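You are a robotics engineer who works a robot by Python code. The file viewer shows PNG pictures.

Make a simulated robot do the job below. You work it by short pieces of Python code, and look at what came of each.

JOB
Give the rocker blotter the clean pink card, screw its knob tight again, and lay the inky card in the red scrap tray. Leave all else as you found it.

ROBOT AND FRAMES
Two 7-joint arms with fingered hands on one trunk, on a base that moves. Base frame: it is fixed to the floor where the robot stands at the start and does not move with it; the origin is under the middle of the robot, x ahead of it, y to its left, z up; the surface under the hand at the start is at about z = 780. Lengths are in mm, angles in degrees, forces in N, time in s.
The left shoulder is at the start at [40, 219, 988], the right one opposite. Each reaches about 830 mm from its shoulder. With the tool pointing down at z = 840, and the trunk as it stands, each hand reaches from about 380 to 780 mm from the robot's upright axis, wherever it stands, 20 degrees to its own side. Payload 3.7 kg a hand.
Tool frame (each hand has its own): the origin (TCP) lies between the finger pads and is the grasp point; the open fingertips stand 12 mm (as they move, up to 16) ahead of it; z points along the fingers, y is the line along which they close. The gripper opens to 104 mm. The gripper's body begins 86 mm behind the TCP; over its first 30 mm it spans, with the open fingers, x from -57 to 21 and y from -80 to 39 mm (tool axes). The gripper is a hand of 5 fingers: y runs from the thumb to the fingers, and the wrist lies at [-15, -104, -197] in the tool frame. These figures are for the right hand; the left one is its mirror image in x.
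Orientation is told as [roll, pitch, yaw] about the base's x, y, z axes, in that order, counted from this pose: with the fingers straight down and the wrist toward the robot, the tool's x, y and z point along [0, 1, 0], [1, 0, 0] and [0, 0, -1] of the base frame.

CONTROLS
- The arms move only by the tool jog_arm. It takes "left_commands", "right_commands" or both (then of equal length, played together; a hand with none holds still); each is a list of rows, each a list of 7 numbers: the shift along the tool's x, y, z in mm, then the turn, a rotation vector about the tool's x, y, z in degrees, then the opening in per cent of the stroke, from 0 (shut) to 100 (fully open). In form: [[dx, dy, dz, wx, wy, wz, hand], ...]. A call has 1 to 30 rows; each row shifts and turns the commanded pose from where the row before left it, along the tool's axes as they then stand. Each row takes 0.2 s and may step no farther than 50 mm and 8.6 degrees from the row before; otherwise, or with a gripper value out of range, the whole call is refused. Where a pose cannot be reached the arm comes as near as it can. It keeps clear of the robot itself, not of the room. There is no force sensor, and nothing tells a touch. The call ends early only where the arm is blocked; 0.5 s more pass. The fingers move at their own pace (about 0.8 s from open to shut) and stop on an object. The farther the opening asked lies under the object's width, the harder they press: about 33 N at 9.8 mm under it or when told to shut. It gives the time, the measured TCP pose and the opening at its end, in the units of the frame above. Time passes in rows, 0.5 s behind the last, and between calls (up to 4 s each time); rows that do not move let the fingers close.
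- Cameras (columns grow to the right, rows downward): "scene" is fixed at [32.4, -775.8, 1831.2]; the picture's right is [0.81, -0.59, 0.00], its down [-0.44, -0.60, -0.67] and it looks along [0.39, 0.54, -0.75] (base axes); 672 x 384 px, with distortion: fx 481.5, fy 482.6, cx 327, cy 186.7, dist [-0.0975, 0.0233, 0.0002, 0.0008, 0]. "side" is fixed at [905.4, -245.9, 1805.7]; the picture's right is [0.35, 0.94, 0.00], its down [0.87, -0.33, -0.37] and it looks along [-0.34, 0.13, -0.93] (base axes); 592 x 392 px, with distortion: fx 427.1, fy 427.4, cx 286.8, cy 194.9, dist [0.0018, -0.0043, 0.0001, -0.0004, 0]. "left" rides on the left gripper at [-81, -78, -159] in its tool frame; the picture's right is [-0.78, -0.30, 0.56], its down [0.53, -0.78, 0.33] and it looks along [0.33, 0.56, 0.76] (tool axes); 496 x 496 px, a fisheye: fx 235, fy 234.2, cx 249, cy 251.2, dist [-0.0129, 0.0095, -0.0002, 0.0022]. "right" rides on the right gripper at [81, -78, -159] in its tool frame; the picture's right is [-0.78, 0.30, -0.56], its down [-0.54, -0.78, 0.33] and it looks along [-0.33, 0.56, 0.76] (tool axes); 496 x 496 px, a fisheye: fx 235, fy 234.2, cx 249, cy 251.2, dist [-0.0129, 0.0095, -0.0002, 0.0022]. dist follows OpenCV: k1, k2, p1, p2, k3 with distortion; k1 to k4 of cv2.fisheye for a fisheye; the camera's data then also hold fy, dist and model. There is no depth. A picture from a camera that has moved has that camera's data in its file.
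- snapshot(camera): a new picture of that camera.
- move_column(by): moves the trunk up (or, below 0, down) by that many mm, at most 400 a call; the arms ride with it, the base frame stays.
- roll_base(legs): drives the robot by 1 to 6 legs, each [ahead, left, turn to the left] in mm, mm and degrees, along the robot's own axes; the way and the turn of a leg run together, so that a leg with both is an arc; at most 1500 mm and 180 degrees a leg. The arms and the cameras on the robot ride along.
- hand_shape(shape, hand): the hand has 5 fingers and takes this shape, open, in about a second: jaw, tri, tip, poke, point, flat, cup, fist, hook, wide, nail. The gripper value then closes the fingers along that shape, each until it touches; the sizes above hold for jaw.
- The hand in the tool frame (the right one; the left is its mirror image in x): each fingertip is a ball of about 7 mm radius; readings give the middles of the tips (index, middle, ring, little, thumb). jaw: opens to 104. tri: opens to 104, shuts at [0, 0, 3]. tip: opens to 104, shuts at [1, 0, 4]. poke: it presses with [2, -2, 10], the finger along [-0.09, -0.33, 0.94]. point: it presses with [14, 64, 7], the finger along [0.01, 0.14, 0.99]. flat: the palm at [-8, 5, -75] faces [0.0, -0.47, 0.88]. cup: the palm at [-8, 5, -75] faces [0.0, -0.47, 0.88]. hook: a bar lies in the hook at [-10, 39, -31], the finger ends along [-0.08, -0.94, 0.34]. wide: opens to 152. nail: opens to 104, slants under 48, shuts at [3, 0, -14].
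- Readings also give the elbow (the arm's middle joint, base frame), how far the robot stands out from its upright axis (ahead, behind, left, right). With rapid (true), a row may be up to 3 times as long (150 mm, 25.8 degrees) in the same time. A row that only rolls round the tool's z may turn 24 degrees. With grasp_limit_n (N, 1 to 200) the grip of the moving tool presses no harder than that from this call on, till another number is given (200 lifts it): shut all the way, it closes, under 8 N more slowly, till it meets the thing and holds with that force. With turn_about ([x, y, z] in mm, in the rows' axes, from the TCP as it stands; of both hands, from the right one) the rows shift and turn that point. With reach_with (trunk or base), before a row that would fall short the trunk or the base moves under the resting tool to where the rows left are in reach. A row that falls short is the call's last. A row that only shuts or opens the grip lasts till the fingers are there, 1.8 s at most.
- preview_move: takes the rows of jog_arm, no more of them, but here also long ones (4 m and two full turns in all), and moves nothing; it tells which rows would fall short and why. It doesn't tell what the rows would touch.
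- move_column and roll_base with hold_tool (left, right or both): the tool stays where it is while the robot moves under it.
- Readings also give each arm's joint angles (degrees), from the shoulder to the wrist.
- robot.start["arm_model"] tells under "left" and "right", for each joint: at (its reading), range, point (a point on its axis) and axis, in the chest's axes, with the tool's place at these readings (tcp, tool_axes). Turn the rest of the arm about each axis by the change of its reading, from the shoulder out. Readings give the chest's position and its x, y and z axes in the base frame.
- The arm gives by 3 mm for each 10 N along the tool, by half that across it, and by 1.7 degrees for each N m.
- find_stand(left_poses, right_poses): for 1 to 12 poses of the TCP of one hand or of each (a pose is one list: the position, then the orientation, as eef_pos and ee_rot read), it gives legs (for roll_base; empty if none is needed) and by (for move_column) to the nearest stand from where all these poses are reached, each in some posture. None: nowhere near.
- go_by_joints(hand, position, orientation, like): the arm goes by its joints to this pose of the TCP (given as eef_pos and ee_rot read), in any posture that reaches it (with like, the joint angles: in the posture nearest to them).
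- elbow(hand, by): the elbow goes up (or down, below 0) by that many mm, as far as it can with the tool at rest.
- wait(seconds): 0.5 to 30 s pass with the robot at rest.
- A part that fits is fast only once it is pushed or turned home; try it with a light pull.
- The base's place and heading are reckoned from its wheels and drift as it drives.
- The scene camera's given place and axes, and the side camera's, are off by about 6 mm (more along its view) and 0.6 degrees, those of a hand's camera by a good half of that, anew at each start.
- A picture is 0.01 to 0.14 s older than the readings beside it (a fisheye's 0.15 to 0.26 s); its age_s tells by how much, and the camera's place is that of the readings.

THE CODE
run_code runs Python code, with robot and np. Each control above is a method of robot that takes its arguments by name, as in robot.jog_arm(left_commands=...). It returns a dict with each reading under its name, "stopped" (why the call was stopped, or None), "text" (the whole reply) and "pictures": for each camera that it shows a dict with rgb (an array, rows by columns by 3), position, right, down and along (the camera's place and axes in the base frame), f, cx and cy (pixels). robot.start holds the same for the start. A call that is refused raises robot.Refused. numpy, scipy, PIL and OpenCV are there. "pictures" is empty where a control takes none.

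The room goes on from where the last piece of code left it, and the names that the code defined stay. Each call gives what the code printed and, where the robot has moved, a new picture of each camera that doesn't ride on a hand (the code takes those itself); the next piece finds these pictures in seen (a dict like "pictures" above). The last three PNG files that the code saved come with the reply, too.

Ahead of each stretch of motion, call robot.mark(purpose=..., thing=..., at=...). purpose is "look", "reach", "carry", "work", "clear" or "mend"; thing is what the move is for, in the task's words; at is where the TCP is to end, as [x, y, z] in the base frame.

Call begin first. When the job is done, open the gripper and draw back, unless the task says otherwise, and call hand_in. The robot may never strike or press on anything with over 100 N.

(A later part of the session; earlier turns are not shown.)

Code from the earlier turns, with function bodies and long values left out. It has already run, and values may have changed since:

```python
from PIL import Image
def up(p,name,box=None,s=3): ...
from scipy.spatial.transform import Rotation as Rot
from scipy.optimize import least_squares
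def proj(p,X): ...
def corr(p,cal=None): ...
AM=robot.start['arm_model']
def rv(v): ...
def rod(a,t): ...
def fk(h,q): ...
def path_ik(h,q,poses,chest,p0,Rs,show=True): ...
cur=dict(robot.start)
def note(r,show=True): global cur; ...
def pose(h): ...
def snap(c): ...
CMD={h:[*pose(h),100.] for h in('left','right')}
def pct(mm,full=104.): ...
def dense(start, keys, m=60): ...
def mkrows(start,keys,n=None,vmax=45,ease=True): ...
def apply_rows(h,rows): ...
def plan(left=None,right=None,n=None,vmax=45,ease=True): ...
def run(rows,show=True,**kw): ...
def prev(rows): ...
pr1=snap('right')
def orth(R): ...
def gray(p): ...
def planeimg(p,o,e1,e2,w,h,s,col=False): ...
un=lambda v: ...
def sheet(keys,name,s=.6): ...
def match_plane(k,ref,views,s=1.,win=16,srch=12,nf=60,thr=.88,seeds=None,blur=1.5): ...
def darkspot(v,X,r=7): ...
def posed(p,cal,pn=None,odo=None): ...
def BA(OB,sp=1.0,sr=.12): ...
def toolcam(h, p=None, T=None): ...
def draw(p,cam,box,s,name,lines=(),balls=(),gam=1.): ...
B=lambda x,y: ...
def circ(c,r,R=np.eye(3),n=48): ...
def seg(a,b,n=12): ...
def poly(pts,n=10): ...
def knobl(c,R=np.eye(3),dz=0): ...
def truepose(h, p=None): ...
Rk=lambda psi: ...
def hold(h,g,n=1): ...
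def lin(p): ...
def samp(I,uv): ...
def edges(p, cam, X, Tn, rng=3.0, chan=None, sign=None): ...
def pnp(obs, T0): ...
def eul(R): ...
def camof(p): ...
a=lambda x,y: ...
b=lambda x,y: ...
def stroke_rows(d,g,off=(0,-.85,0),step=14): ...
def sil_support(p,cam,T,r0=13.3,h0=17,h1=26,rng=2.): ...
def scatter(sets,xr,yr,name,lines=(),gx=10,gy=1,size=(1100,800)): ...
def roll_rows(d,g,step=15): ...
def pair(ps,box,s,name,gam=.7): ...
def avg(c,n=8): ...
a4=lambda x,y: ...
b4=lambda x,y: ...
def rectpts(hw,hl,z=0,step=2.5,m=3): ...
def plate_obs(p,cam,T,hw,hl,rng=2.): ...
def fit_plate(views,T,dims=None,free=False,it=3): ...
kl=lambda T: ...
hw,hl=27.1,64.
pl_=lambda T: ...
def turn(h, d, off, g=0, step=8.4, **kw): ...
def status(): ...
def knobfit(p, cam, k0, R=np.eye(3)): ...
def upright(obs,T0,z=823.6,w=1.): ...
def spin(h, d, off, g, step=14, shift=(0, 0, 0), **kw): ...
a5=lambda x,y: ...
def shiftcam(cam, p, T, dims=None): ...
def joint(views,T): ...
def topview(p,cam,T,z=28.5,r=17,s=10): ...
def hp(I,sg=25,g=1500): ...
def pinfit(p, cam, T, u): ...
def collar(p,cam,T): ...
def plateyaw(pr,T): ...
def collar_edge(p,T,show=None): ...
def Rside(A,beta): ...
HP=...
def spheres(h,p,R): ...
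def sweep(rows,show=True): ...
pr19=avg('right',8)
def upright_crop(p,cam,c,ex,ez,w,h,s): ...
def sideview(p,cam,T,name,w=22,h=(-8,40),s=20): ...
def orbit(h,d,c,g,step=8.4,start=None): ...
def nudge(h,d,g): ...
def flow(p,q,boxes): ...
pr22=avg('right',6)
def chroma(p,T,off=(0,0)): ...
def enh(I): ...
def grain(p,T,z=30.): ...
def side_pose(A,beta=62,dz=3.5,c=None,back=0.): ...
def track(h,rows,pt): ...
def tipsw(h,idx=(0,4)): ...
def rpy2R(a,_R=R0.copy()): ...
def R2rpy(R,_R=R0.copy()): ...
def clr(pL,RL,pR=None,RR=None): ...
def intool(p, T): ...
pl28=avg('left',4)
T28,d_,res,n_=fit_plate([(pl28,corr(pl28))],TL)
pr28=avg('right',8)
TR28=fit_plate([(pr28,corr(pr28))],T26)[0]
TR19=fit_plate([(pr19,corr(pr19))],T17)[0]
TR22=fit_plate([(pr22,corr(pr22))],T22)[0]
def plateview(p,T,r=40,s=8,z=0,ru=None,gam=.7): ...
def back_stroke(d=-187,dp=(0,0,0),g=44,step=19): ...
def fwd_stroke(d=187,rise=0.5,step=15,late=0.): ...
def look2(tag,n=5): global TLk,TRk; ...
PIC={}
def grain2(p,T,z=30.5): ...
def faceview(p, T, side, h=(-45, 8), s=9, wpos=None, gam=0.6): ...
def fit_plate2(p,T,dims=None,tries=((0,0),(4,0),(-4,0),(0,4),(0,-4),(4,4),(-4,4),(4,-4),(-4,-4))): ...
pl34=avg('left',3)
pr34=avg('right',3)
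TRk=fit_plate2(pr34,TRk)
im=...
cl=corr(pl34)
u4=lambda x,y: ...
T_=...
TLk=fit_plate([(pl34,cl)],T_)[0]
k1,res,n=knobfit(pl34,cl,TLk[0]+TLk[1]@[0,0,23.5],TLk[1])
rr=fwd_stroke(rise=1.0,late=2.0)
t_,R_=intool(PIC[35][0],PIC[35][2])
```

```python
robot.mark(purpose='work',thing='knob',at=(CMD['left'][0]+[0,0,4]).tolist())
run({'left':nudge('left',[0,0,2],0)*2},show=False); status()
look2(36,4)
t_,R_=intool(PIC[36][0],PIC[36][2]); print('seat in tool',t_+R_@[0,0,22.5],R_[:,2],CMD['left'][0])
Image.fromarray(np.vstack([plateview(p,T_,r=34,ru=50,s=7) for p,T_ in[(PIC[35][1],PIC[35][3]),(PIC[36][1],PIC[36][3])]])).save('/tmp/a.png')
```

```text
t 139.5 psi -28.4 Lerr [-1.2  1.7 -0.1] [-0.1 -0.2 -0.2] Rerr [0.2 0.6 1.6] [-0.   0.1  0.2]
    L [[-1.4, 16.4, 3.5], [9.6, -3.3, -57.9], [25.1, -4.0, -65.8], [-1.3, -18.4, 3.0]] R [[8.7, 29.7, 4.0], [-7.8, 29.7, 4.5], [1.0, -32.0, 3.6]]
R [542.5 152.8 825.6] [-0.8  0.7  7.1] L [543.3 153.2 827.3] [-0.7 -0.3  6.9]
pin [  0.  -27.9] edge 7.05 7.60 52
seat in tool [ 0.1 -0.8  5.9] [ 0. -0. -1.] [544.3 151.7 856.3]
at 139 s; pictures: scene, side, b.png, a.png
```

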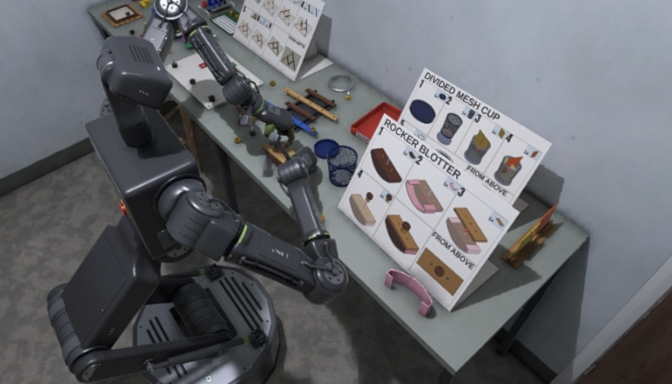

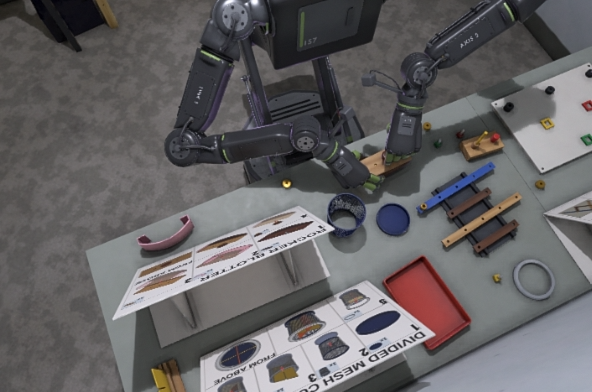

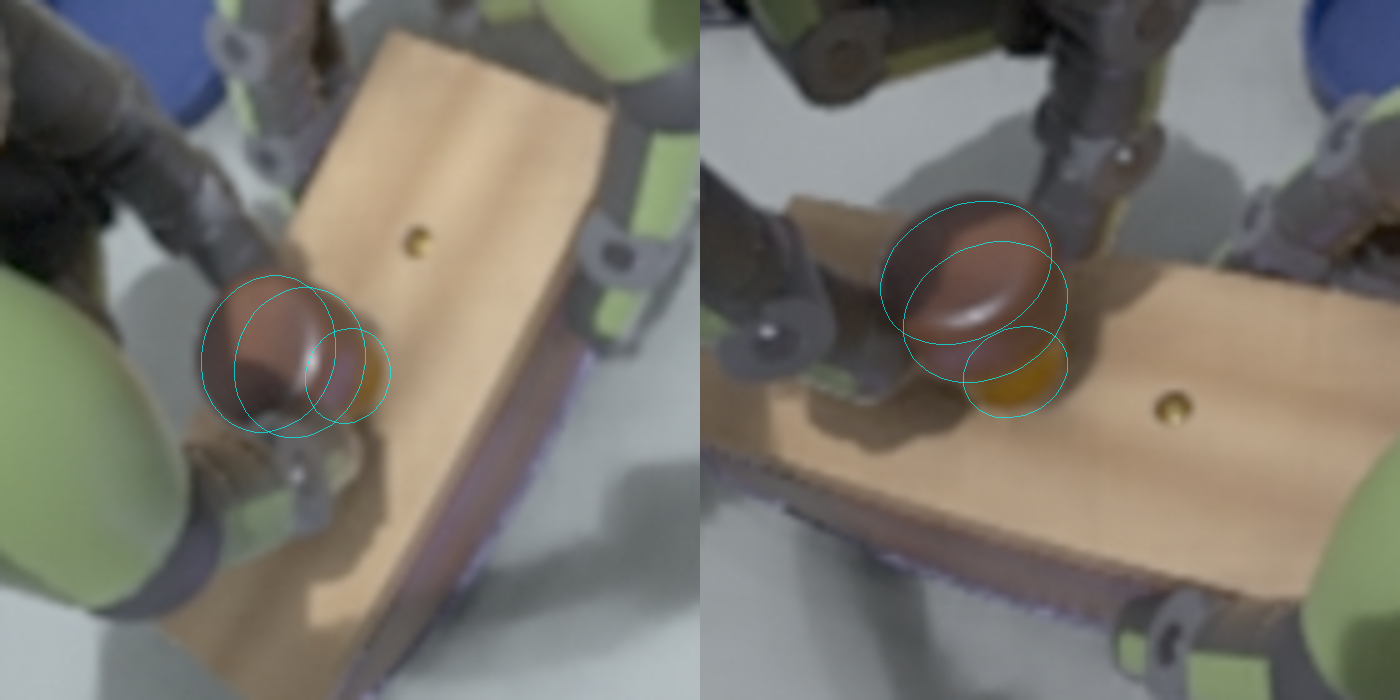

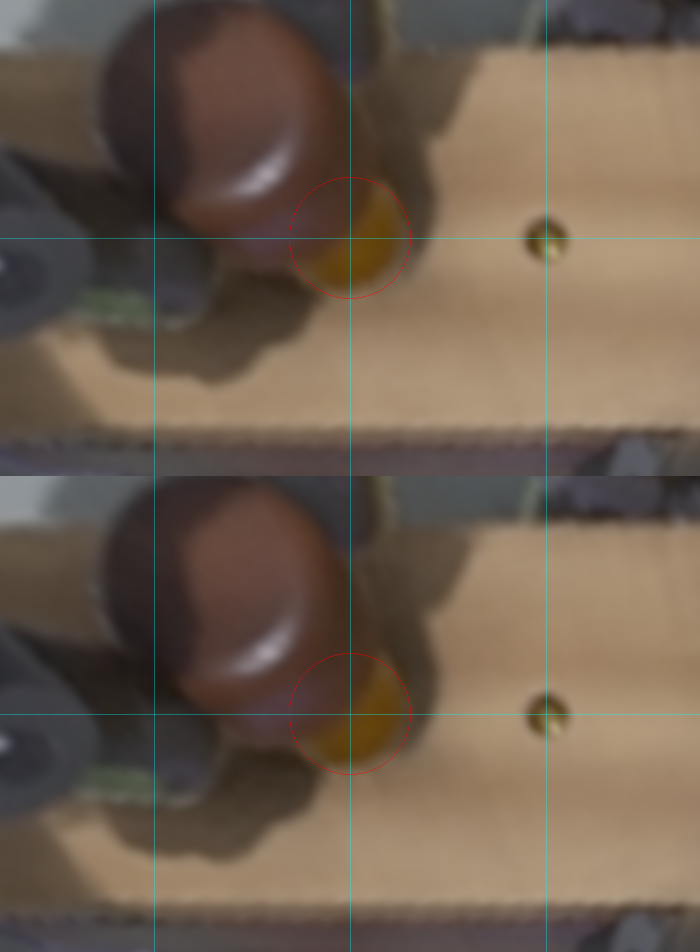

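```python
robot.mark(purpose='work',thing='knob',at=(CMD['left'][0]+[0,0,-3]).tolist())
b_=back_stroke(dp=(-.3,.2,-1.5)); b_[0][2]=3.5
run({'left':b_},show=False,grasp_limit_n=14); status()
run({'left':fwd_stroke(rise=1.0,late=1.0)},show=False); status()
look2(37,3)
t_,R_=intool(PIC[37][0],PIC[37][2]); print('seat in tool',t_+R_@[0,0,22.5],R_[:,2],CMD['left'][0])
```

```text
t 142.5 psi 144.7 Lerr [-0.2 -0.2  0.9] [ 0.1  0.1 -0.1] Rerr [ 0.4  0.7 -0.8] [-0.1  0.2  0.1]
    L [[-0.7, 20.1, 3.2], [8.9, -4.4, -49.3], [24.7, -6.9, -57.3], [0.3, -21.0, 2.0]] R [[8.7, 29.7, 4.0], [-7.8, 29.7, 4.5], [1.0, -32.0, 3.6]]
 t 147.1 psi -28.5 Lerr [0.2 1.5 2.9] [-0.4 -0.  -0.3] Rerr [ 0.4  1.1 -0.5] [-0.   0.1  0. ]
    L [[0.2, 17.6, 3.5], [8.1, -2.2, -58.2], [25.0, -3.4, -66.0], [0.1, -18.1, 2.5]] R [[8.7, 29.7, 4.0], [-7.8, 29.7, 4.5], [1.1, -33.5, 2.2]]
R [542.8 151.9 824.9] [0.1 0.2 7.2] L [543.1 150.9 825.1] [ 0.7 -0.7  7.9]
pin [  0.  -27.7] edge 7.05 7.70 56
seat in tool [-0.6  0.4  7.3] [-0.  0. -1.] [544.  151.9 853.3]
at 147 s; pictures: scene, side, b.png
```

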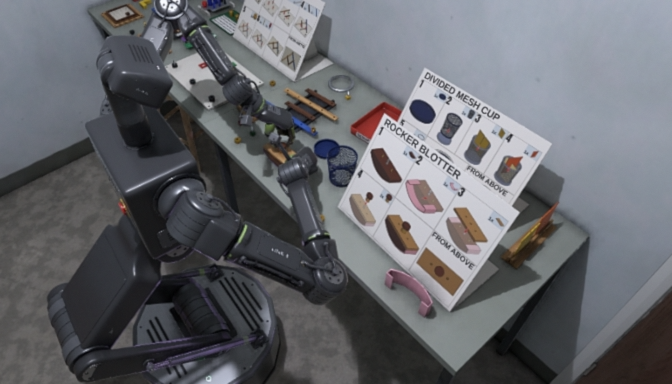

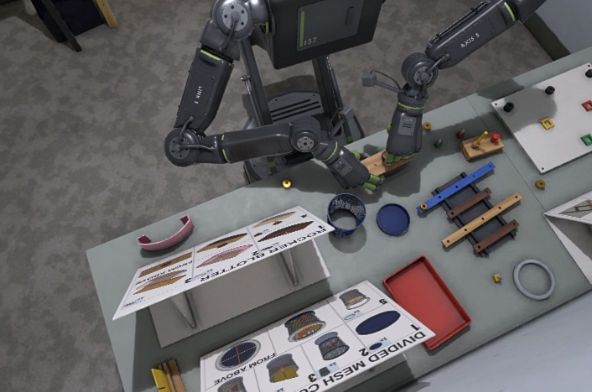

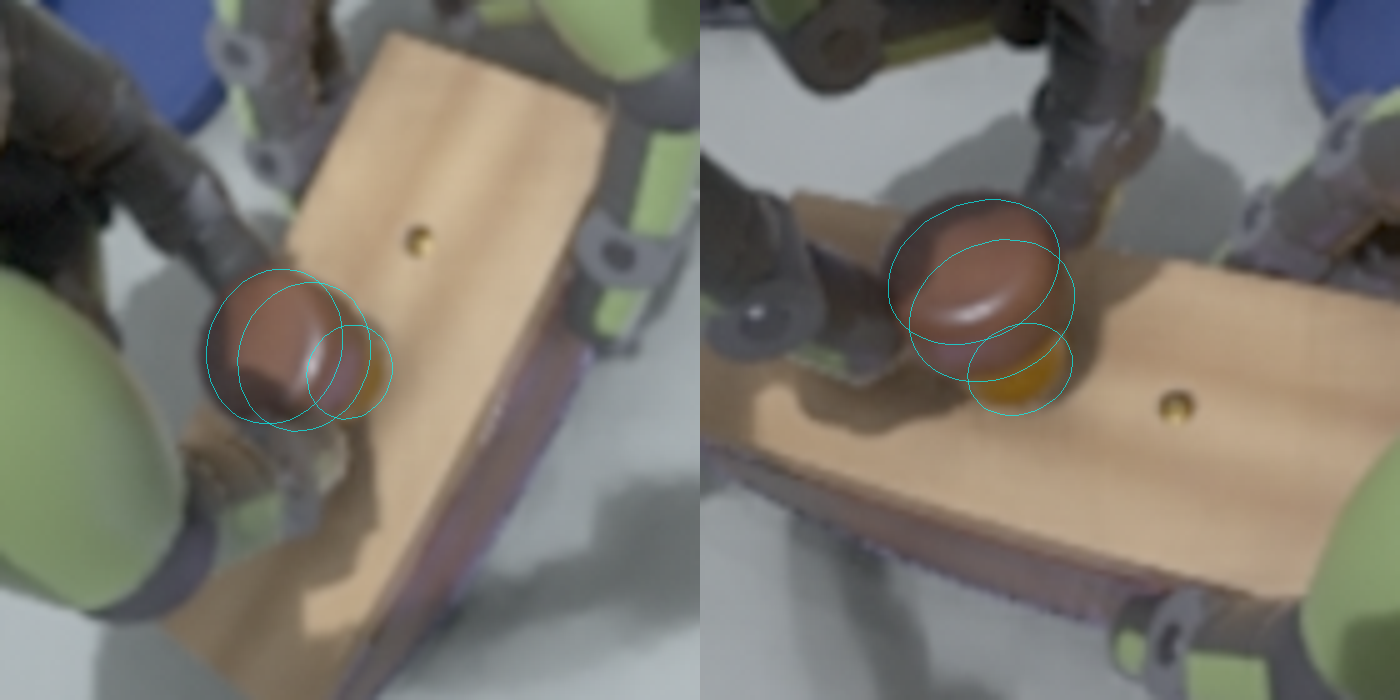

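```python
def rise(p,T,z0=2.):
    cam=corr(p); z=z0
    for it in range(3):
        k0=T[0]+T[1]@[0,0,22.5+z]; k,res,n=knobfit(p,cam,k0,T[1]); o=T[1].T@(k-k0); v=T[1].T@(k0-cam['position']); t=v[:2]/-v[2]
        z+=(o[:2]@t)/(t@t)
    return round(float(z),2),round(float(np.cross(t,o[:2])/np.linalg.norm(t)),2)
print('ref',rise(pr19,TR19),rise(pr22,TR22),rise(pr28,TR28),rise(pl28,T28))
for k in(29,30,32,33,35,36,37): print(k,rise(PIC[k][1],PIC[k][3]),rise(PIC[k][0],PIC[k][2]))
Image.fromarray(np.vstack([plateview(p,T_,r=34,ru=50,s=7) for p,T_ in[(PIC[36][1],PIC[36][3]),(PIC[37][1],PIC[37][3])]])).save('/tmp/a.png')
```

```text
ref (-1.06, 0.11) (-0.9, 0.26) (-0.74, 0.6) (-1.59, 0.65)
29 (-0.74, 0.25) (-0.28, -0.05)
30 (0.43, 0.32) (0.37, 0.17)
32 (0.27, 0.23) (0.63, -0.21)
33 (-0.12, -0.69) (1.33, -0.43)
35 (0.78, 0.78) (1.29, 0.22)
36 (0.14, 0.59) (1.0, -0.21)
37 (1.53, 0.82) (1.8, 0.6)
at 147 s; pictures: a.png
```

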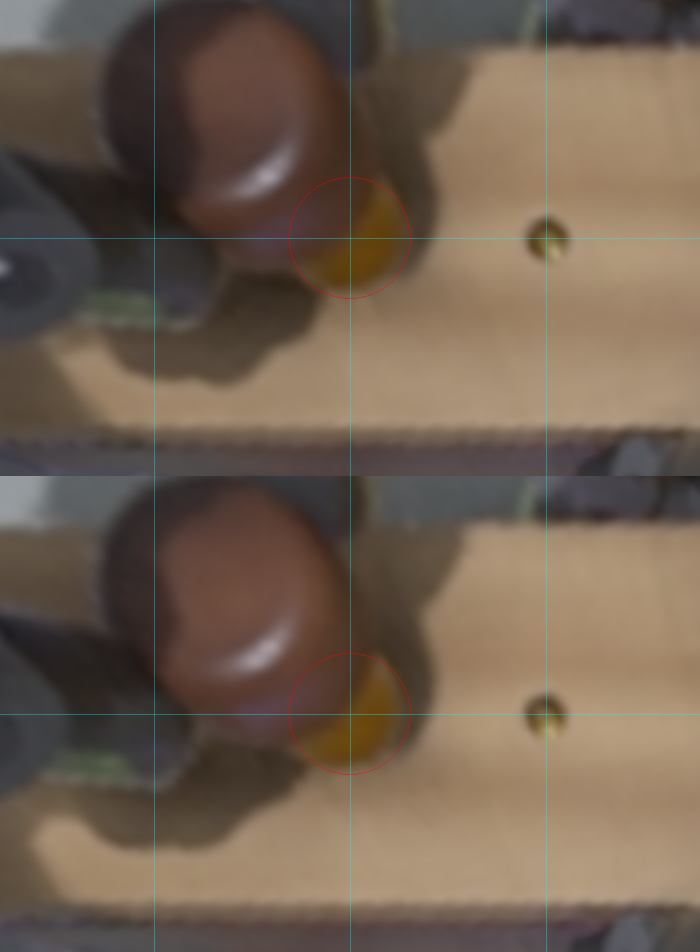

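```python
robot.mark(purpose='work',thing='knob',at=(CMD['left'][0]+[0,0,3]).tolist())
b_=back_stroke(dp=(0,-.2,-2.5))
run({'left':b_},show=False,grasp_limit_n=14); status()
run({'left':fwd_stroke(rise=1.5,late=3.0)+nudge('left',[0,0,1.5],0)},show=False); status()
look2(38,3); print(rise(PIC[38][1],PIC[38][3],3),rise(PIC[38][0],PIC[38][2],3))
t_,R_=intool(PIC[38][0],PIC[38][2]); print('seat in tool',t_+R_@[0,0,22.5],R_[:,2],CMD['left'][0])
```

```text
t 151.1 psi 144.5 Lerr [ 0.  -0.6  3. ] [ 0.2  0.2 -0.3] Rerr [ 0.2  0.8 -0.8] [-0.1  0.1  0.1]
    L [[-0.8, 20.4, 3.4], [9.1, -4.5, -49.2], [24.9, -7.0, -56.9], [-0.2, -22.2, 1.7]] R [[8.7, 29.7, 4.0], [-7.8, 29.7, 4.5], [1.5, -32.5, 3.7]]
 t 155.0 psi -28.7 Lerr [0.7 1.1 0.8] [ 0.   0.  -0.5] Rerr [-0.7  1.7  0.5] [0.  0.  0.1]
    L [[0.2, 17.6, 4.0], [9.8, -2.9, -59.8], [24.3, -3.9, -65.9], [0.8, -16.3, 3.2]] R [[8.7, 29.7, 4.0], [-7.8, 29.7, 4.5], [0.4, -32.9, 4.0]]
R [543.5 151.5 826.3] [ 1.9 -0.1  6.6] L [542.8 151.4 826.6] [ 1.4 -0.2  6.9]
pin [  0.  -27.6] edge 7.15 8.10 52
(1.4, 0.93) (1.65, -0.56)
seat in tool [-1.3  0.9  7.6] [-0.  0. -1.] [544.  151.7 856.8]
at 155 s; pictures: scene, side, b.png
```

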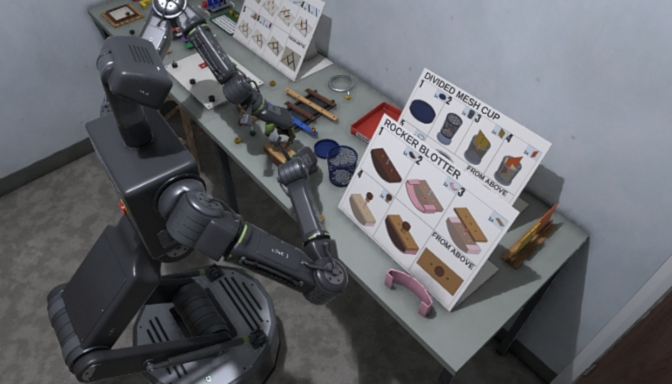

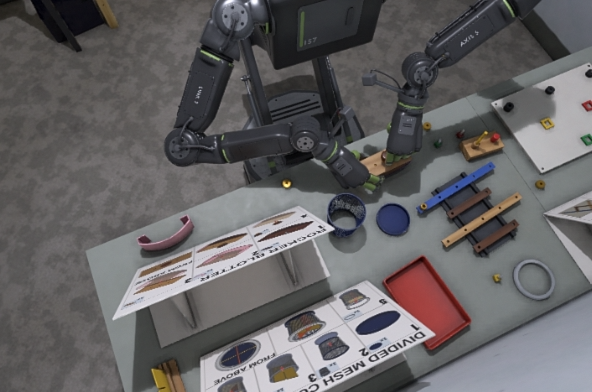

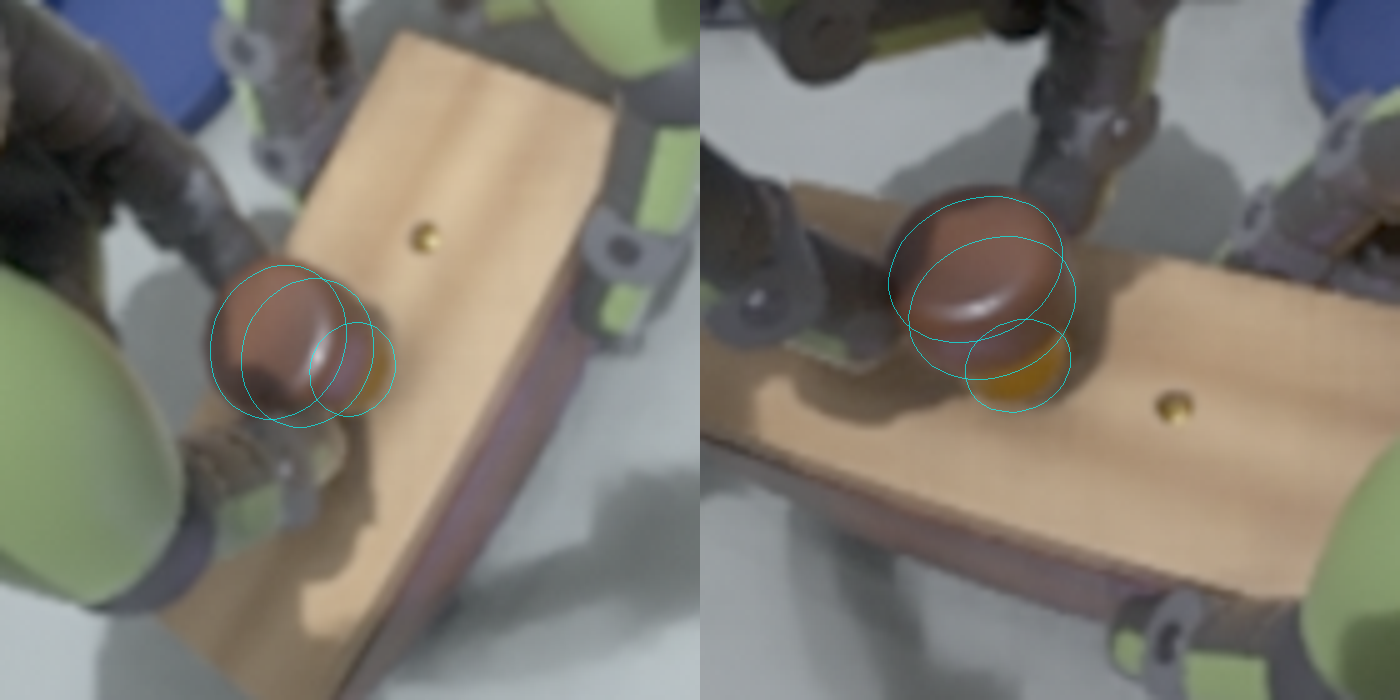

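```python
pr38=avg('right',8); pl38=avg('left',8)
pair([PIC[36][1],pr38],(120,230,300,360),4,'/tmp/a.png',gam=.6)
pair([PIC[36][0],pl38],(220,225,350,400),5,'/tmp/c.png',gam=.6)
I=np.asarray(pr1['rgb']); up(pr1,'/tmp/b.png',None,2)
```

```text
at 155 s; pictures: a.png, c.png, b.png
```

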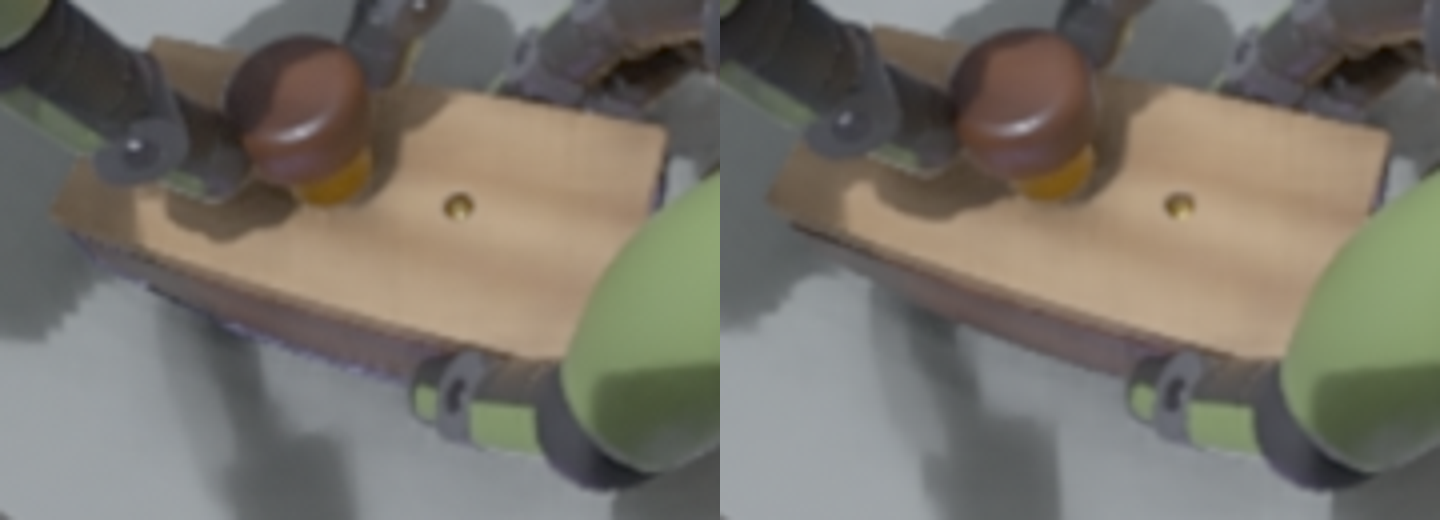

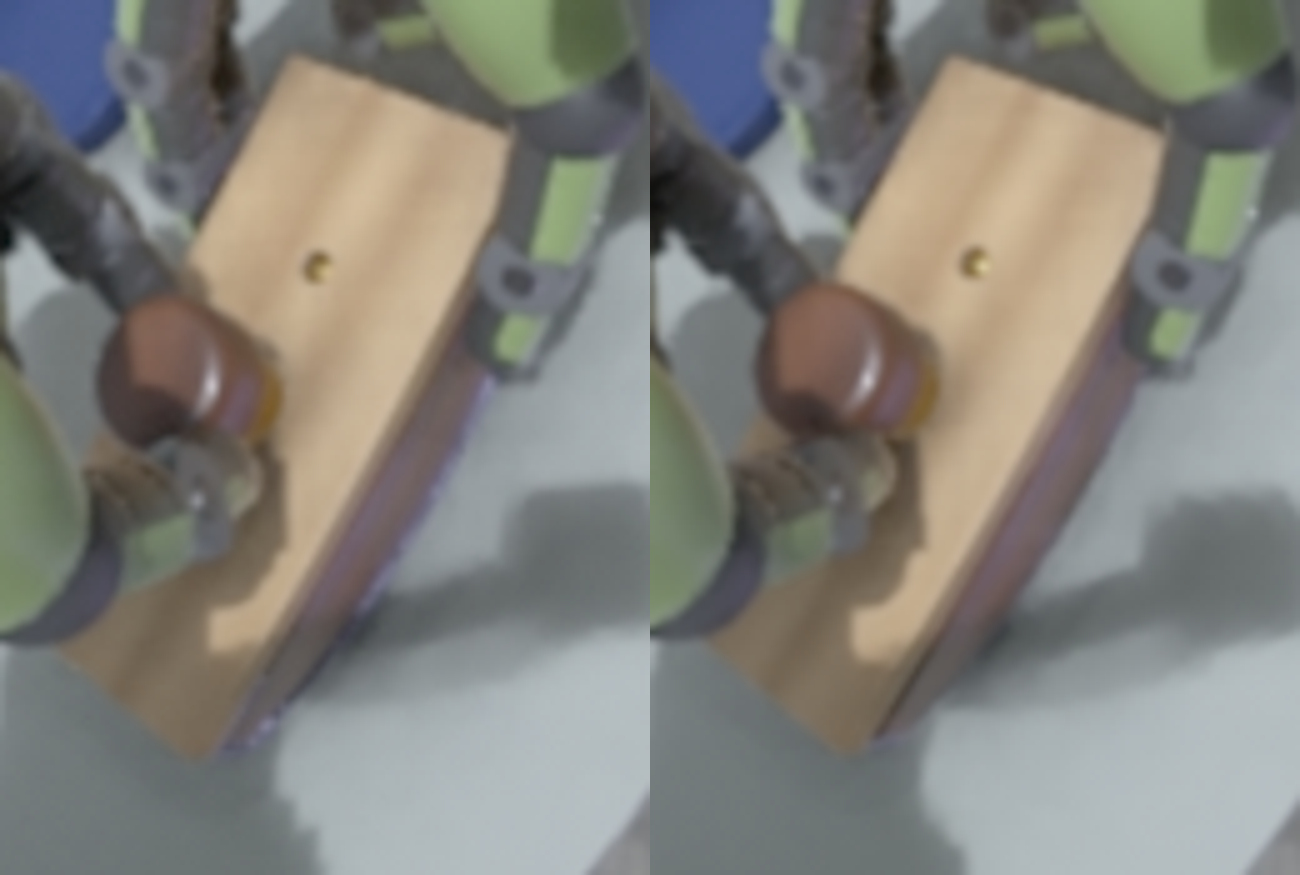

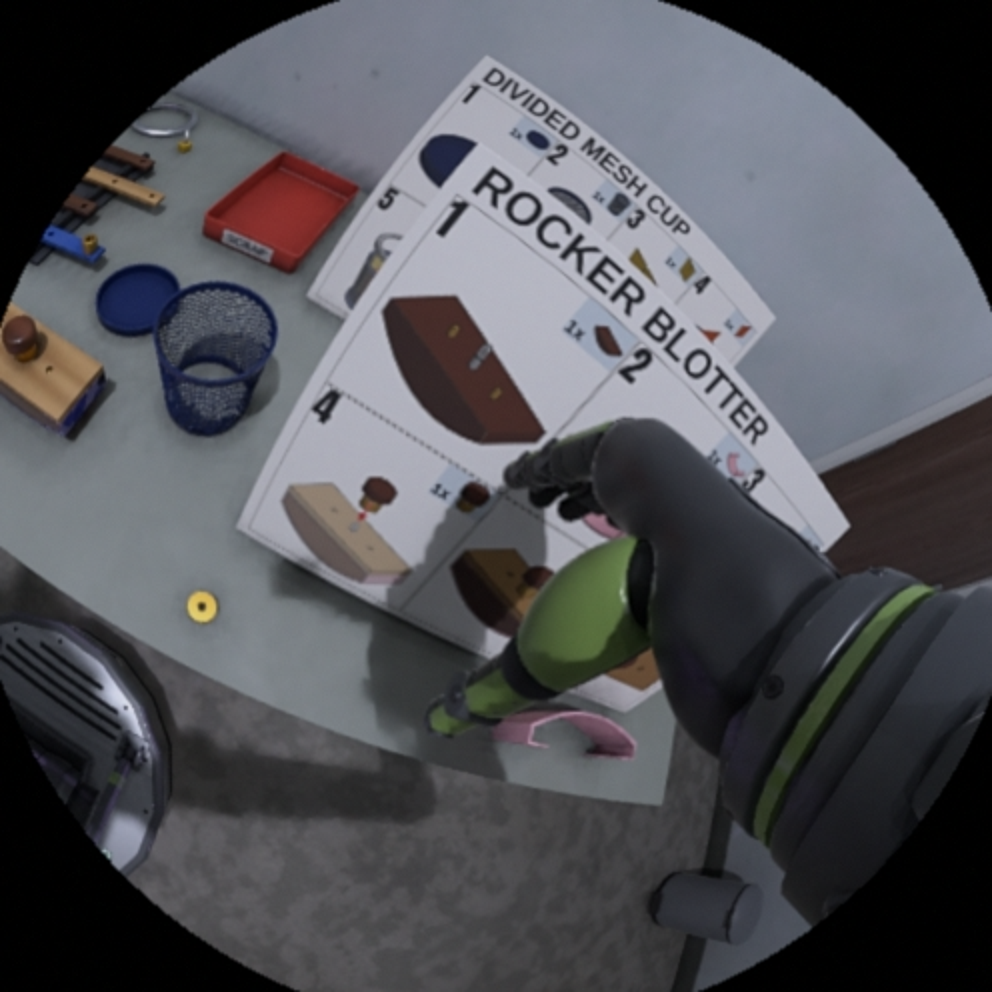

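```python
OPEN={'left':46.,'right':46.}
def spheres(h,p,R):
    m=np.array([1 if h=='left' else -1,1,1]); e=OPEN[h]/2-23; D=dict(HP)
    D['tipT']=([0,-30-e,3],8); D['tipI']=([-8,30+e,4],7); D['tipM']=([9,30+e,4],7); D['thumbip']=([0,-45-.8*e,-15],10); D['idxpip']=([-8,48+.7*e,-20],10); D['thumbmcp']=([0,-45-.4*e,-50],16)
    return {k:(p+R@(np.array(v)*m),r) for k,(v,r) in D.items()}
TB=(np.array([543.3,151.7,823.7]),rv([0,0,6.9]))
pR=np.array([545,5,935.]); RR=rpy2R([30,0,-10])
pL=np.array([543.3,151.7,890.])
chest=np.array(cur['chest position']); print(AM['right']['range'])
rowsA={'left':nudge('left',[0,0,-3.5],0)+hold('left',50,1),'right':hold('right',0,1)+hold('right',75,1)}
o=path_ik('right',np.array(cur['right_joint angles']),[('back',CMD['right'][0]-CMD['right'][1][:,2]*50,CMD['right'][1]),('wait',pR,RR),('pick',[545,152,860],rpy2R([0,0,-83])),('pick',[545,152,808],rpy2R([0,0,-83])),('up',[600,140,920],rpy2R([0,0,-60])),('tray',[892,98,860],rpy2R([0,-20,11])),('tray',[892,98,810],rpy2R([0,-20,11])),('tray',[892,98,810],rpy2R([0,-10,11])),('tray',[892,98,810],rpy2R([0,0,11]))],chest,*CMD['right'][:2])
o=path_ik('left',np.array(cur['left_joint angles']),[('up',pL,Rk(-10)),('grip',[543,152,822],Rk(7)),('slide',[485,145,823],Rk(7)),('lift',[485,200,900],Rk(-20)),('exch',[500,300,950],Rk(-83))],chest,*CMD['left'][:2])
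```

```text
[[-66.0, 170.0], [-23.0, 147.0], [-147.0, 147.0], [2.0, 144.0], [-164.0, 164.0], [-115.0, 115.0], [-172.0, 172.0]]
back       [  50.   47.  -58.  129. -132.   56.  -98.] err 0.0 0.0 worst 0.0 elb [ 356. -334.  907.] wr [466. -72. 981.]
wait       [  69.   52.  -52.  138. -122.   87.  -83.] err 0.0 0.0 worst 0.0 elb [ 374. -351.  980.] wr [ 423.  -87. 1098.]
pick       [ 108.  -12. -108.   77.  -76.  110.  -14.] err 0.0 0.0 worst 0.2 elb [ 467.  -26. 1131.] wr [ 517.  254. 1057.]
pick       [ 105.  -15. -115.   77.  -76.  103.  -13.] err 0.0 0.0 worst 0.0 elb [ 468.  -14. 1114.] wr [ 517.  254. 1005.]
up         [ 119.   -8. -112.   79.  -80.  100.  -43.] err 0.0 0.0 worst 0.0 elb [ 449.  -48. 1191.] wr [ 535.  223. 1117.]
tray       [  95.    2. -114.   43. -113.   32. -125.] err 0.0 0.0 worst 0.0 elb [ 491. -107. 1064.] wr [ 732.   52. 1010.]
tray       [  89.    1. -113.   40. -120.   29. -122.] err 0.0 0.0 worst 0.0 elb [ 492. -101. 1031.] wr [732.  52. 960.]
tray       [  85.  -12.  -97.    8.  -96.   38. -165.] err 0.8 0.2 worst 1.0 elb [ 478.  -24. 1014.] wr [759.  57. 986.]
tray       [  85.  -15.  -96.    2.  -89.   49. -172.] err 43.5 1.5 worst 45.0 elb [ 475.  -13. 1013.] wr [760.  51. 988.]
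up         [ 126.   26. -118.  127.   70.  -62.   98.] err 0.0 0.0 worst 0.0 elb [ 415.  449. 1211.] wr [ 443.  185. 1087.]
grip       [ 114.   19. -119.  126.   62.  -76.  120.] err 0.0 0.0 worst 0.0 elb [ 458.  411. 1160.] wr [ 438.  154. 1019.]
slide      [ 112.   16. -114.  135.   62.  -85.  130.] err 0.0 0.0 worst 0.0 elb [ 465.  395. 1152.] wr [ 380.  147. 1020.]
lift       [ 123.   44. -110.  142.   69.  -67.   85.] err 0.0 0.0 worst 0.0 elb [ 379.  534. 1169.] wr [ 392.  250. 1097.]
exch       [113.  68. -97. 117. 125. -68. -36.] err 0.0 0.0 worst 0.0 elb [ 301.  613. 1096.] wr [ 502.  405. 1147.]
at 155 s; pictures: none, as the robot has not moved
```

```python
pR=np.array([540,0,930.]); RR=rpy2R([20,0,10])
robot.mark(purpose='clear',thing='rocker blotter',at=pR.tolist())
rowsA={'left':nudge('left',[0,0,-3.5],0)+hold('left',50,2),'right':hold('right',0,1)+hold('right',74,2)}
run(rowsA,show=False); status()
pr0,Rr0=CMD['right'][:2]
rows=plan(left=[(CMD['left'][0]+[0,0,22],CMD['left'][1],60),(np.array([541,152,890.]),Rk(-22),70),(np.array([540,152,890.]),Rk(-5),80)],
          right=[(pr0-Rr0[:,2]*55+[0,0,4],Rr0,80),(pR,RR,90)],n=7)
OPEN.update(left=60,right=80); sweep(rows)
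run(rows); status()
```

```text
t 156.8 psi -28.7 Lerr [1.3 0.5 3.6] [ 0.   0.  -0.5] Rerr [ 0.3  0.4 -0.4] [-0.   0.1  0.1]
    L [[-0.2, 33.6, 4.0], [8.9, -3.7, -46.6], [25.1, -6.1, -55.9], [0.2, -34.2, 3.3]] R [[8.8, 46.5, 4.7], [-8.8, 46.0, 4.1], [0.6, -47.1, 3.4]]
closest hands (26.2, 0, 'idxpip', 'idxmcp')
{('left', 'cam'): (1017, 0, [430.0, 117.0, 1039.0]), ('left', 'wrist'): (1018, 0, [459.0, 214.0, 1066.0]), ('left', 'palm'): (932, 0, [542.0, 170.0, 974.0]), ('left', 'litmcp'): (927, 0, [593.0, 179.0, 939.0]), ('right', 'cam'): (982, 0, [474.0, 44.0, 1004.0]), ('right', 'wrist'): (909, 0, [465.0, -50.0, 957.0]), ('right', 'palm'): (847, 0, [551.0, 23.0, 889.0]), ('right', 'litmcp'): (830, 0, [591.0, 27.0, 842.0])}
t 158.7 stopped: None
  left [540.8, 152.5, 891.6] [-0.1, 0.0, -5.4] open 82.3 q [ 134.   21. -124.  128.   73.  -59.  105.]
  right [540.9, 0.3, 932.5] [20.1, 0.1, 10.1] open 90.7 q [  73.   53.  -54.  132. -110.   81. -110.]
  err left [0.8 0.5 1.6] [-0.1  0.  -0.4]
  err right [0.9 0.3 2.5] [0.1 0.1 0.1]
 t 158.7 psi -5.4 Lerr [0.8 0.5 1.6] [-0.1  0.  -0.4] Rerr [0.9 0.3 2.5] [0.1 0.1 0.1]
    L [[-0.2, 48.4, 3.8], [8.9, -3.7, -46.6], [24.6, -7.2, -54.1], [0.3, -49.7, 3.8]] R [[8.0, 54.6, 2.8], [-9.2, 53.8, 4.2], [-0.2, -54.7, 1.6]]
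at 159 s; pictures: scene, side
```

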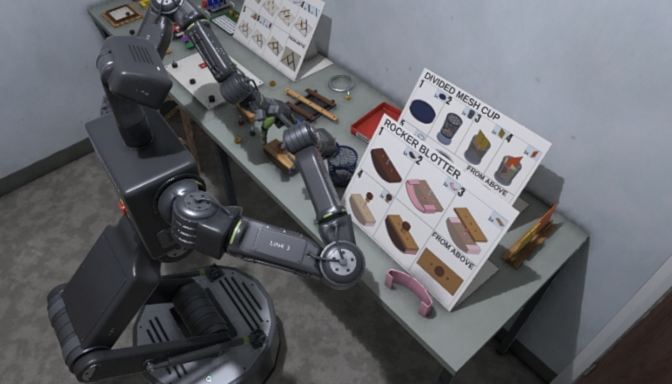

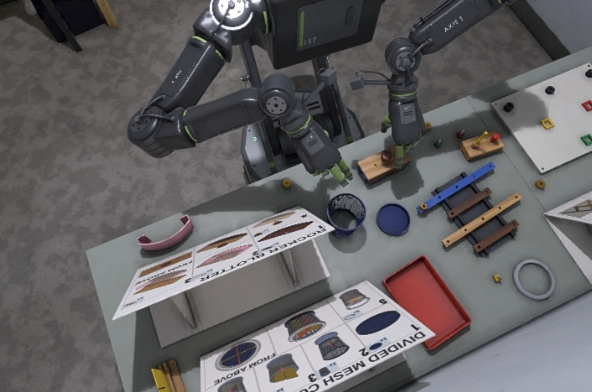

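```python
robot.mark(purpose='reach',thing='rocker blotter (top plate)',at=[543.,152.,822.])
r=robot.hand_shape(shape='tri',hand='left'); note(r,False); CMD['left'][2]=100.
pl39=avg('left',6); pr39=avg('right',6); ps39=avg('side',3)
TLk=fit_plate2(pl39,TB); TRk=fit_plate2(pr39,TLk)
print('R',TRk[0].round(1),np.round(eul(TRk[1]),1),'L',TLk[0].round(1),np.round(eul(TLk[1]),1))
t_,R_=intool(pl39,TLk); print('plate in tool',t_,'-> by command',CMD['left'][0]+CMD['left'][1]@t_,np.round(eul(CMD['left'][1]@R_),1))
print(rise(pl39,TLk,3),rise(pr39,TRk,3))
draw(pl39,corr(pl39),(220,220,380,380),6,'/tmp/a.png',lines=pl_(TLk),gam=.6)
c_=proj(corr(pr39),TRk[0])[0].astype(int); draw(pr39,corr(pr39),(c_[0]-55,c_[1]-45,c_[0]+55,c_[1]+45),9,'/tmp/b.png',lines=pl_(TRk),gam=.6)
c_=proj(corr(ps39),TRk[0])[0].astype(int); draw(ps39,corr(ps39),(c_[0]-45,c_[1]-35,c_[0]+45,c_[1]+35),10,'/tmp/c.png',lines=pl_(TRk),gam=.6);
```

```text
R [543.  153.2 821.1] [ 2.3 -3.3  7.1] L [546.3 151.4 808.8] [  5.1 -22.5   6.9]
plate in tool [ 0.9  7.3 81.6] -> by command [547.3 152.3 808.4] [  5.2 -22.5   7.4]
(20.17, 0.13) (4.5, -0.75)
at 160 s; pictures: scene, side, a.png, b.png, c.png
```

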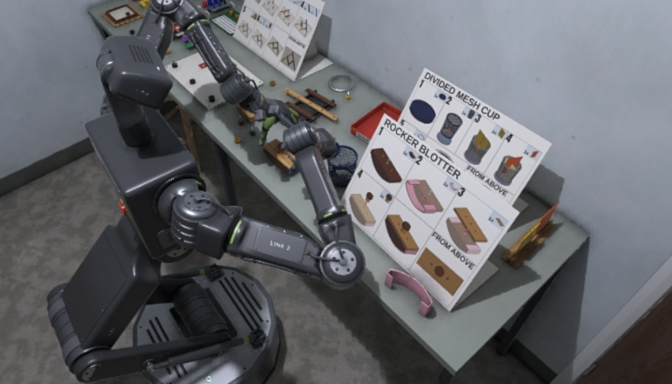

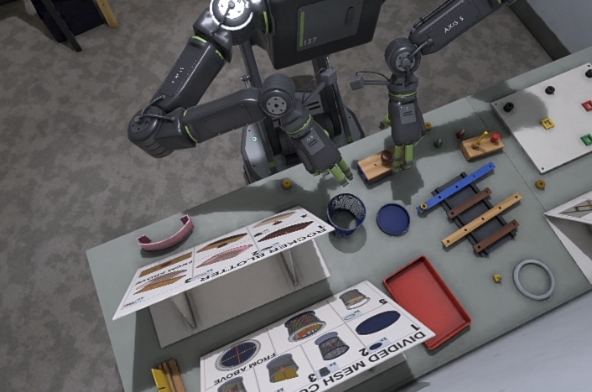

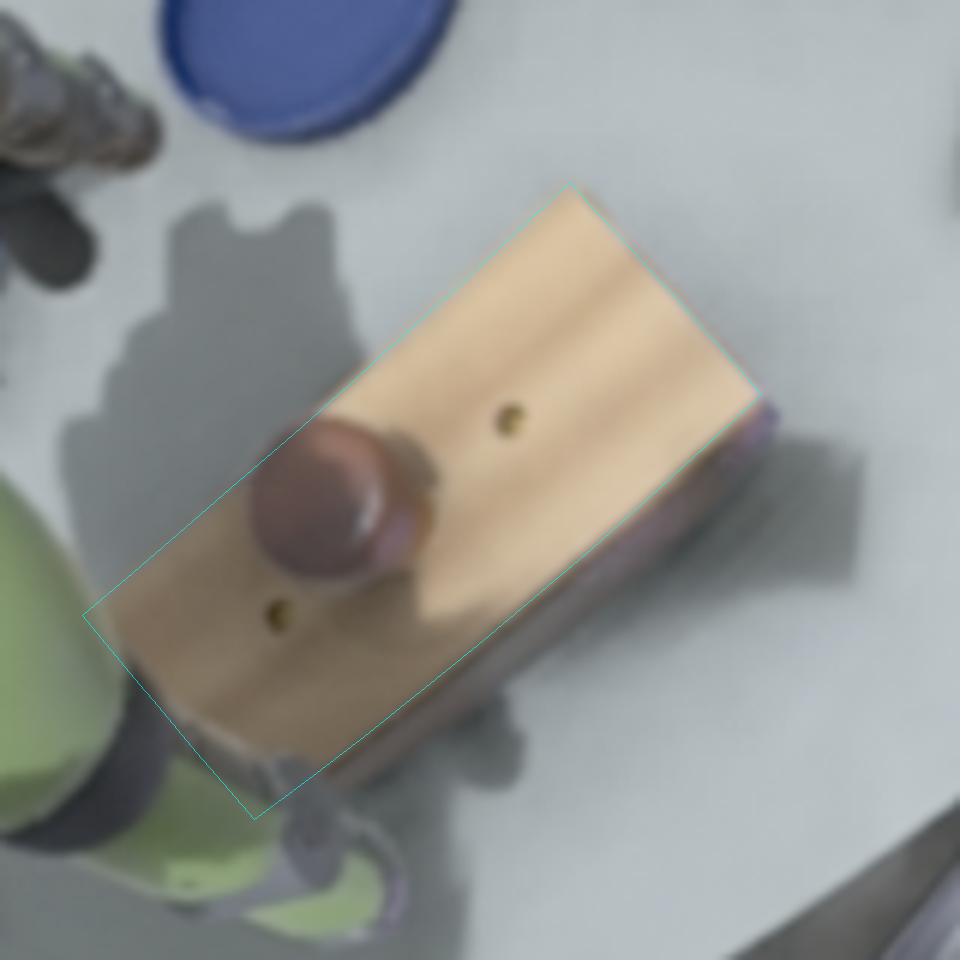

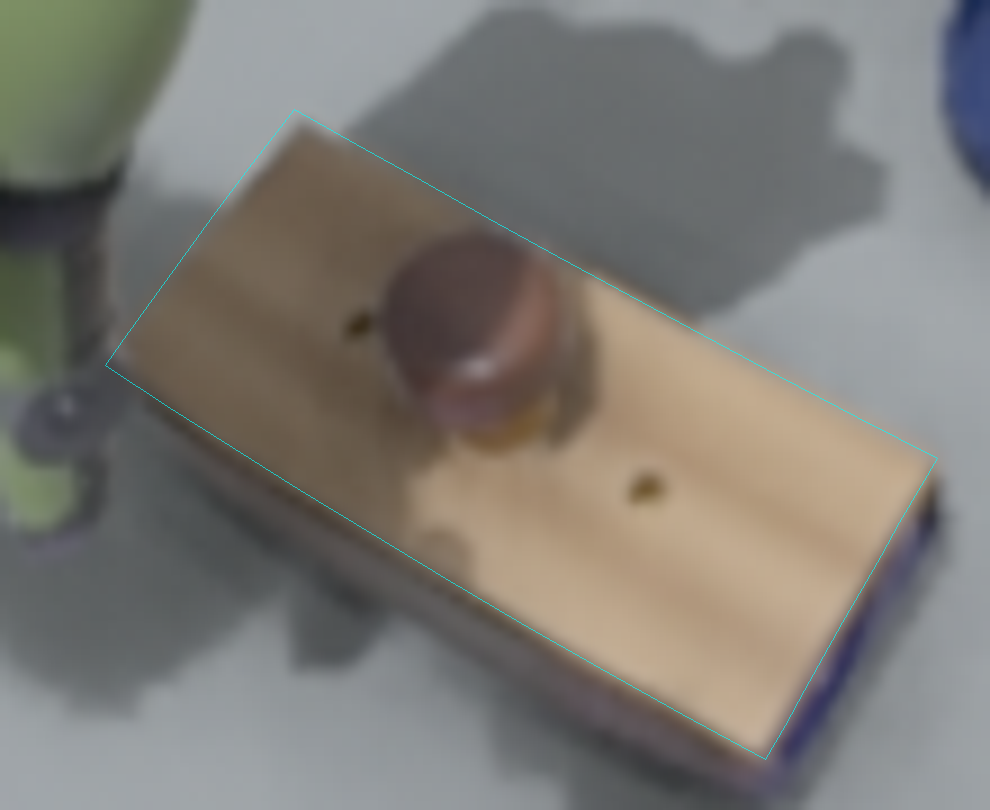

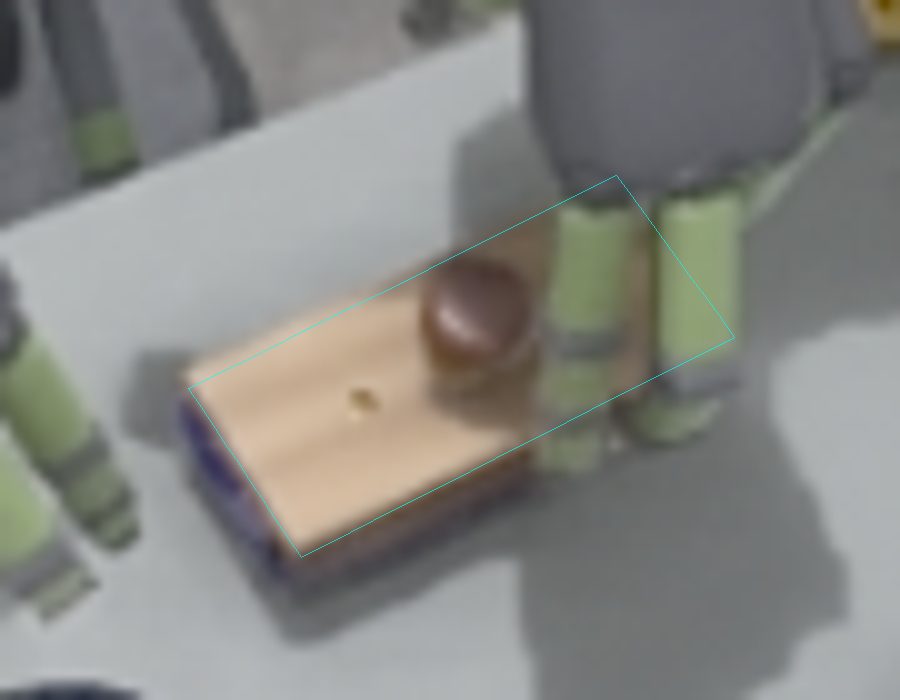

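```python
from scipy.ndimage import gaussian_filter1d, map_coordinates
def prof(I,cam,X,Tn,rng):
    uv=proj(cam,X); t=proj(cam,X+.2*Tn)-uv; t/=np.linalg.norm(t,axis=1)[:,None]; n=np.c_[-t[:,1],t[:,0]]
    return uv,t,n
def edge_out(F,cam,X,Tn,O,rng,sign=-1):
    # strongest signed step of scalar image F along the outward normal (O: 3D outward direction)
    uv,t,n=prof(F,cam,X,Tn,rng); o=proj(cam,X+.2*O)-uv; n=n*np.sign((n*o).sum(1))[:,None]
    s=np.arange(-rng-1,rng+1.01,.1); al=np.array([-1,0,1.])
    G=uv[:,None,None,:]+s[None,:,None,None]*n[:,None,None,:]+al[None,None,:,None]*t[:,None,None,:]
    V=map_coordinates(F,[G[...,1],G[...,0]],order=3,mode='nearest').mean(2)
    D=gaussian_filter1d(V,5,axis=1,order=1)*10; g=np.abs(D) if sign==0 else np.maximum(sign*D,0); g[:,:10]=0; g[:,-10:]=0; k=g.argmax(1); ok=(k>10)&(k<len(s)-11)
    return uv+s[k][:,None]*n,n,g.max(1)*ok
def plate_obs2(p,cam,T,rng):
    X,Tn,O=rectpts(hw,hl); t,R=T; W=X@R.T+t; I=np.asarray(p['rgb'],float)+2
    vis=((cam['position']-W)*(O@R.T)).sum(1)>0
    F1=(I[...,0]-I[...,2])/ (I.mean(2)*0+60); F2=I.mean(2)/60
    e1,n1,g1=edge_out(F1,cam,W,Tn@R.T,O@R.T,rng); e2,n2,g2=edge_out(F2,cam,W,Tn@R.T,O@R.T,rng)
    e=np.where(vis[:,None],e2,e1); n=np.where(vis[:,None],n2,n1); g=np.where(vis,g2,g1)
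    ci=samp(I.astype(np.float32),e-2.2*n); wood=(ci[:,0]>ci[:,1]*1.1)&(ci[:,1]>ci[:,2]*1.15)&(ci[:,0]<ci[:,1]*1.42)
    ok=wood&(g>.04); return np.where(ok)[0],e[ok],n[ok]
def pin_px(p,cam,T,u):
    c=proj(cam,T[0]+T[1]@[0,u,0])[0]; I=np.asarray(p['rgb'],float); B=I[...,2]; r=3.2*np.linalg.norm(proj(cam,T[0]+T[1]@[1,u,0])[0]-c)+1.2
    for it in range(3):
        yy,xx=np.mgrid[int(c[1])-9:int(c[1])+10,int(c[0])-9:int(c[0])+10]; d=np.hypot(xx-c[0],yy-c[1]); b_=B[yy,xx]; ring=(d>r+.8)&(d<r+2.8)
        bg=np.median(b_[ring]); w_=np.clip((bg-b_)/bg-.06,0,.3)*(d<r+.8)
        if w_.sum()<.5: return None
        c=np.array([(xx*w_).sum(),(yy*w_).sum()])/w_.sum()
    rg=I[yy,xx][ring]; 
    return c if np.std(b_[ring])/bg<.12 and np.median(rg[:,0]/rg[:,2])>1.3 else None
def fitP(p,T,prior=(.03,.03),it=4,cam=None,pins=True):
    cam=cam or corr(p); T0=T; X0=rectpts(hw,hl)[0]
    for k in range(it):
        i,e,n=plate_obs2(p,cam,T,3. if k==0 else 1.5); pn=[(u,c) for u in(-28,28) for c in[pin_px(p,cam,T,u)] if c is not None and pins]
        def f(x):
            R=rv(x[3:6])@T[1]; t=T[0]+x[:3]; dr=np.degrees(Rot.from_matrix(R@T0[1].T).as_rotvec())
            return np.concatenate([((proj(cam,X0[i]@R.T+t)-e)*n).sum(1)]+[1.0*(proj(cam,t+R@[0,u,0])[0]-c) for u,c in pn]+[(t-T0[0])*prior[0],dr*prior[1]])
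        r=least_squares(f,np.zeros(6),loss='soft_l1',f_scale=.25); T=(T[0]+r.x[:3],rv(r.x[3:6])@T[1])
    fitP.info=(round(float(np.median(np.abs(r.fun))),2),len(i),len(pn)); return T
def showT(nm,T): print(nm,T[0].round(1),np.round(eul(T[1]),1),getattr(fitP,'info',''))
TLk=fitP(pl39,TB); showT('L',TLk); TRk=fitP(pr39,TB); showT('R',TRk)
TLk2=fitP(pl39,TB,prior=(.05,.5)); showT('L',TLk2); TRk2=fitP(pr39,TB,prior=(.05,.5)); showT('R',TRk2)
t_,R_=intool(pl39,TLk2); print('plate in tool',t_,'-> by command',CMD['left'][0]+CMD['left'][1]@t_,np.round(eul(CMD['left'][1]@R_),1))
draw(pl39,corr(pl39),(220,220,380,380),6,'/tmp/a.png',lines=pl_(TLk),gam=.6)
c_=proj(corr(pr39),TRk[0])[0].astype(int); draw(pr39,corr(pr39),(c_[0]-55,c_[1]-45,c_[0]+55,c_[1]+45),9,'/tmp/b.png',lines=pl_(TRk),gam=.6)
for k in(33,35,38): showT(k,fitP(PIC[k][0],PIC[k][2])); showT('  old',PIC[k][2])
```

```text
L [542.  150.8 822.6] [ 3.  -2.5  7.9] (0.19, 100, 2)
R [542.3 152.2 823.9] [-0.3 -0.5  6.6] (0.2, 131, 1)
L [541.4 150.8 824.4] [ 1.5 -0.7  7.4] (0.2, 100, 2)
R [542.2 152.1 824.1] [-0.3 -0.4  6.6] (0.2, 131, 1)
plate in tool [-0.1  2.5 66.1] -> by command [542.4 151.6 823.9] [ 1.5 -0.8  7.9]
33 [543.  152.9 827.8] [0.4 0.3 7.6] (0.09, 97, 1)
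  old [543.1 152.8 827.6] [ 1.  -0.   7.7] (0.09, 97, 1)
35 [543.  152.1 825.3] [-1.7 -0.5  7.6] (0.1, 100, 1)
  old [543.3 152.  824.9] [-0.7 -1.3  7.9] (0.1, 100, 1)
38 [542.9 151.4 826.5] [ 1.2 -0.3  6.8] (0.1, 103, 1)
  old [542.8 151.4 826.6] [ 1.4 -0.2  6.9] (0.1, 103, 1)
at 160 s; pictures: a.png, b.png
```

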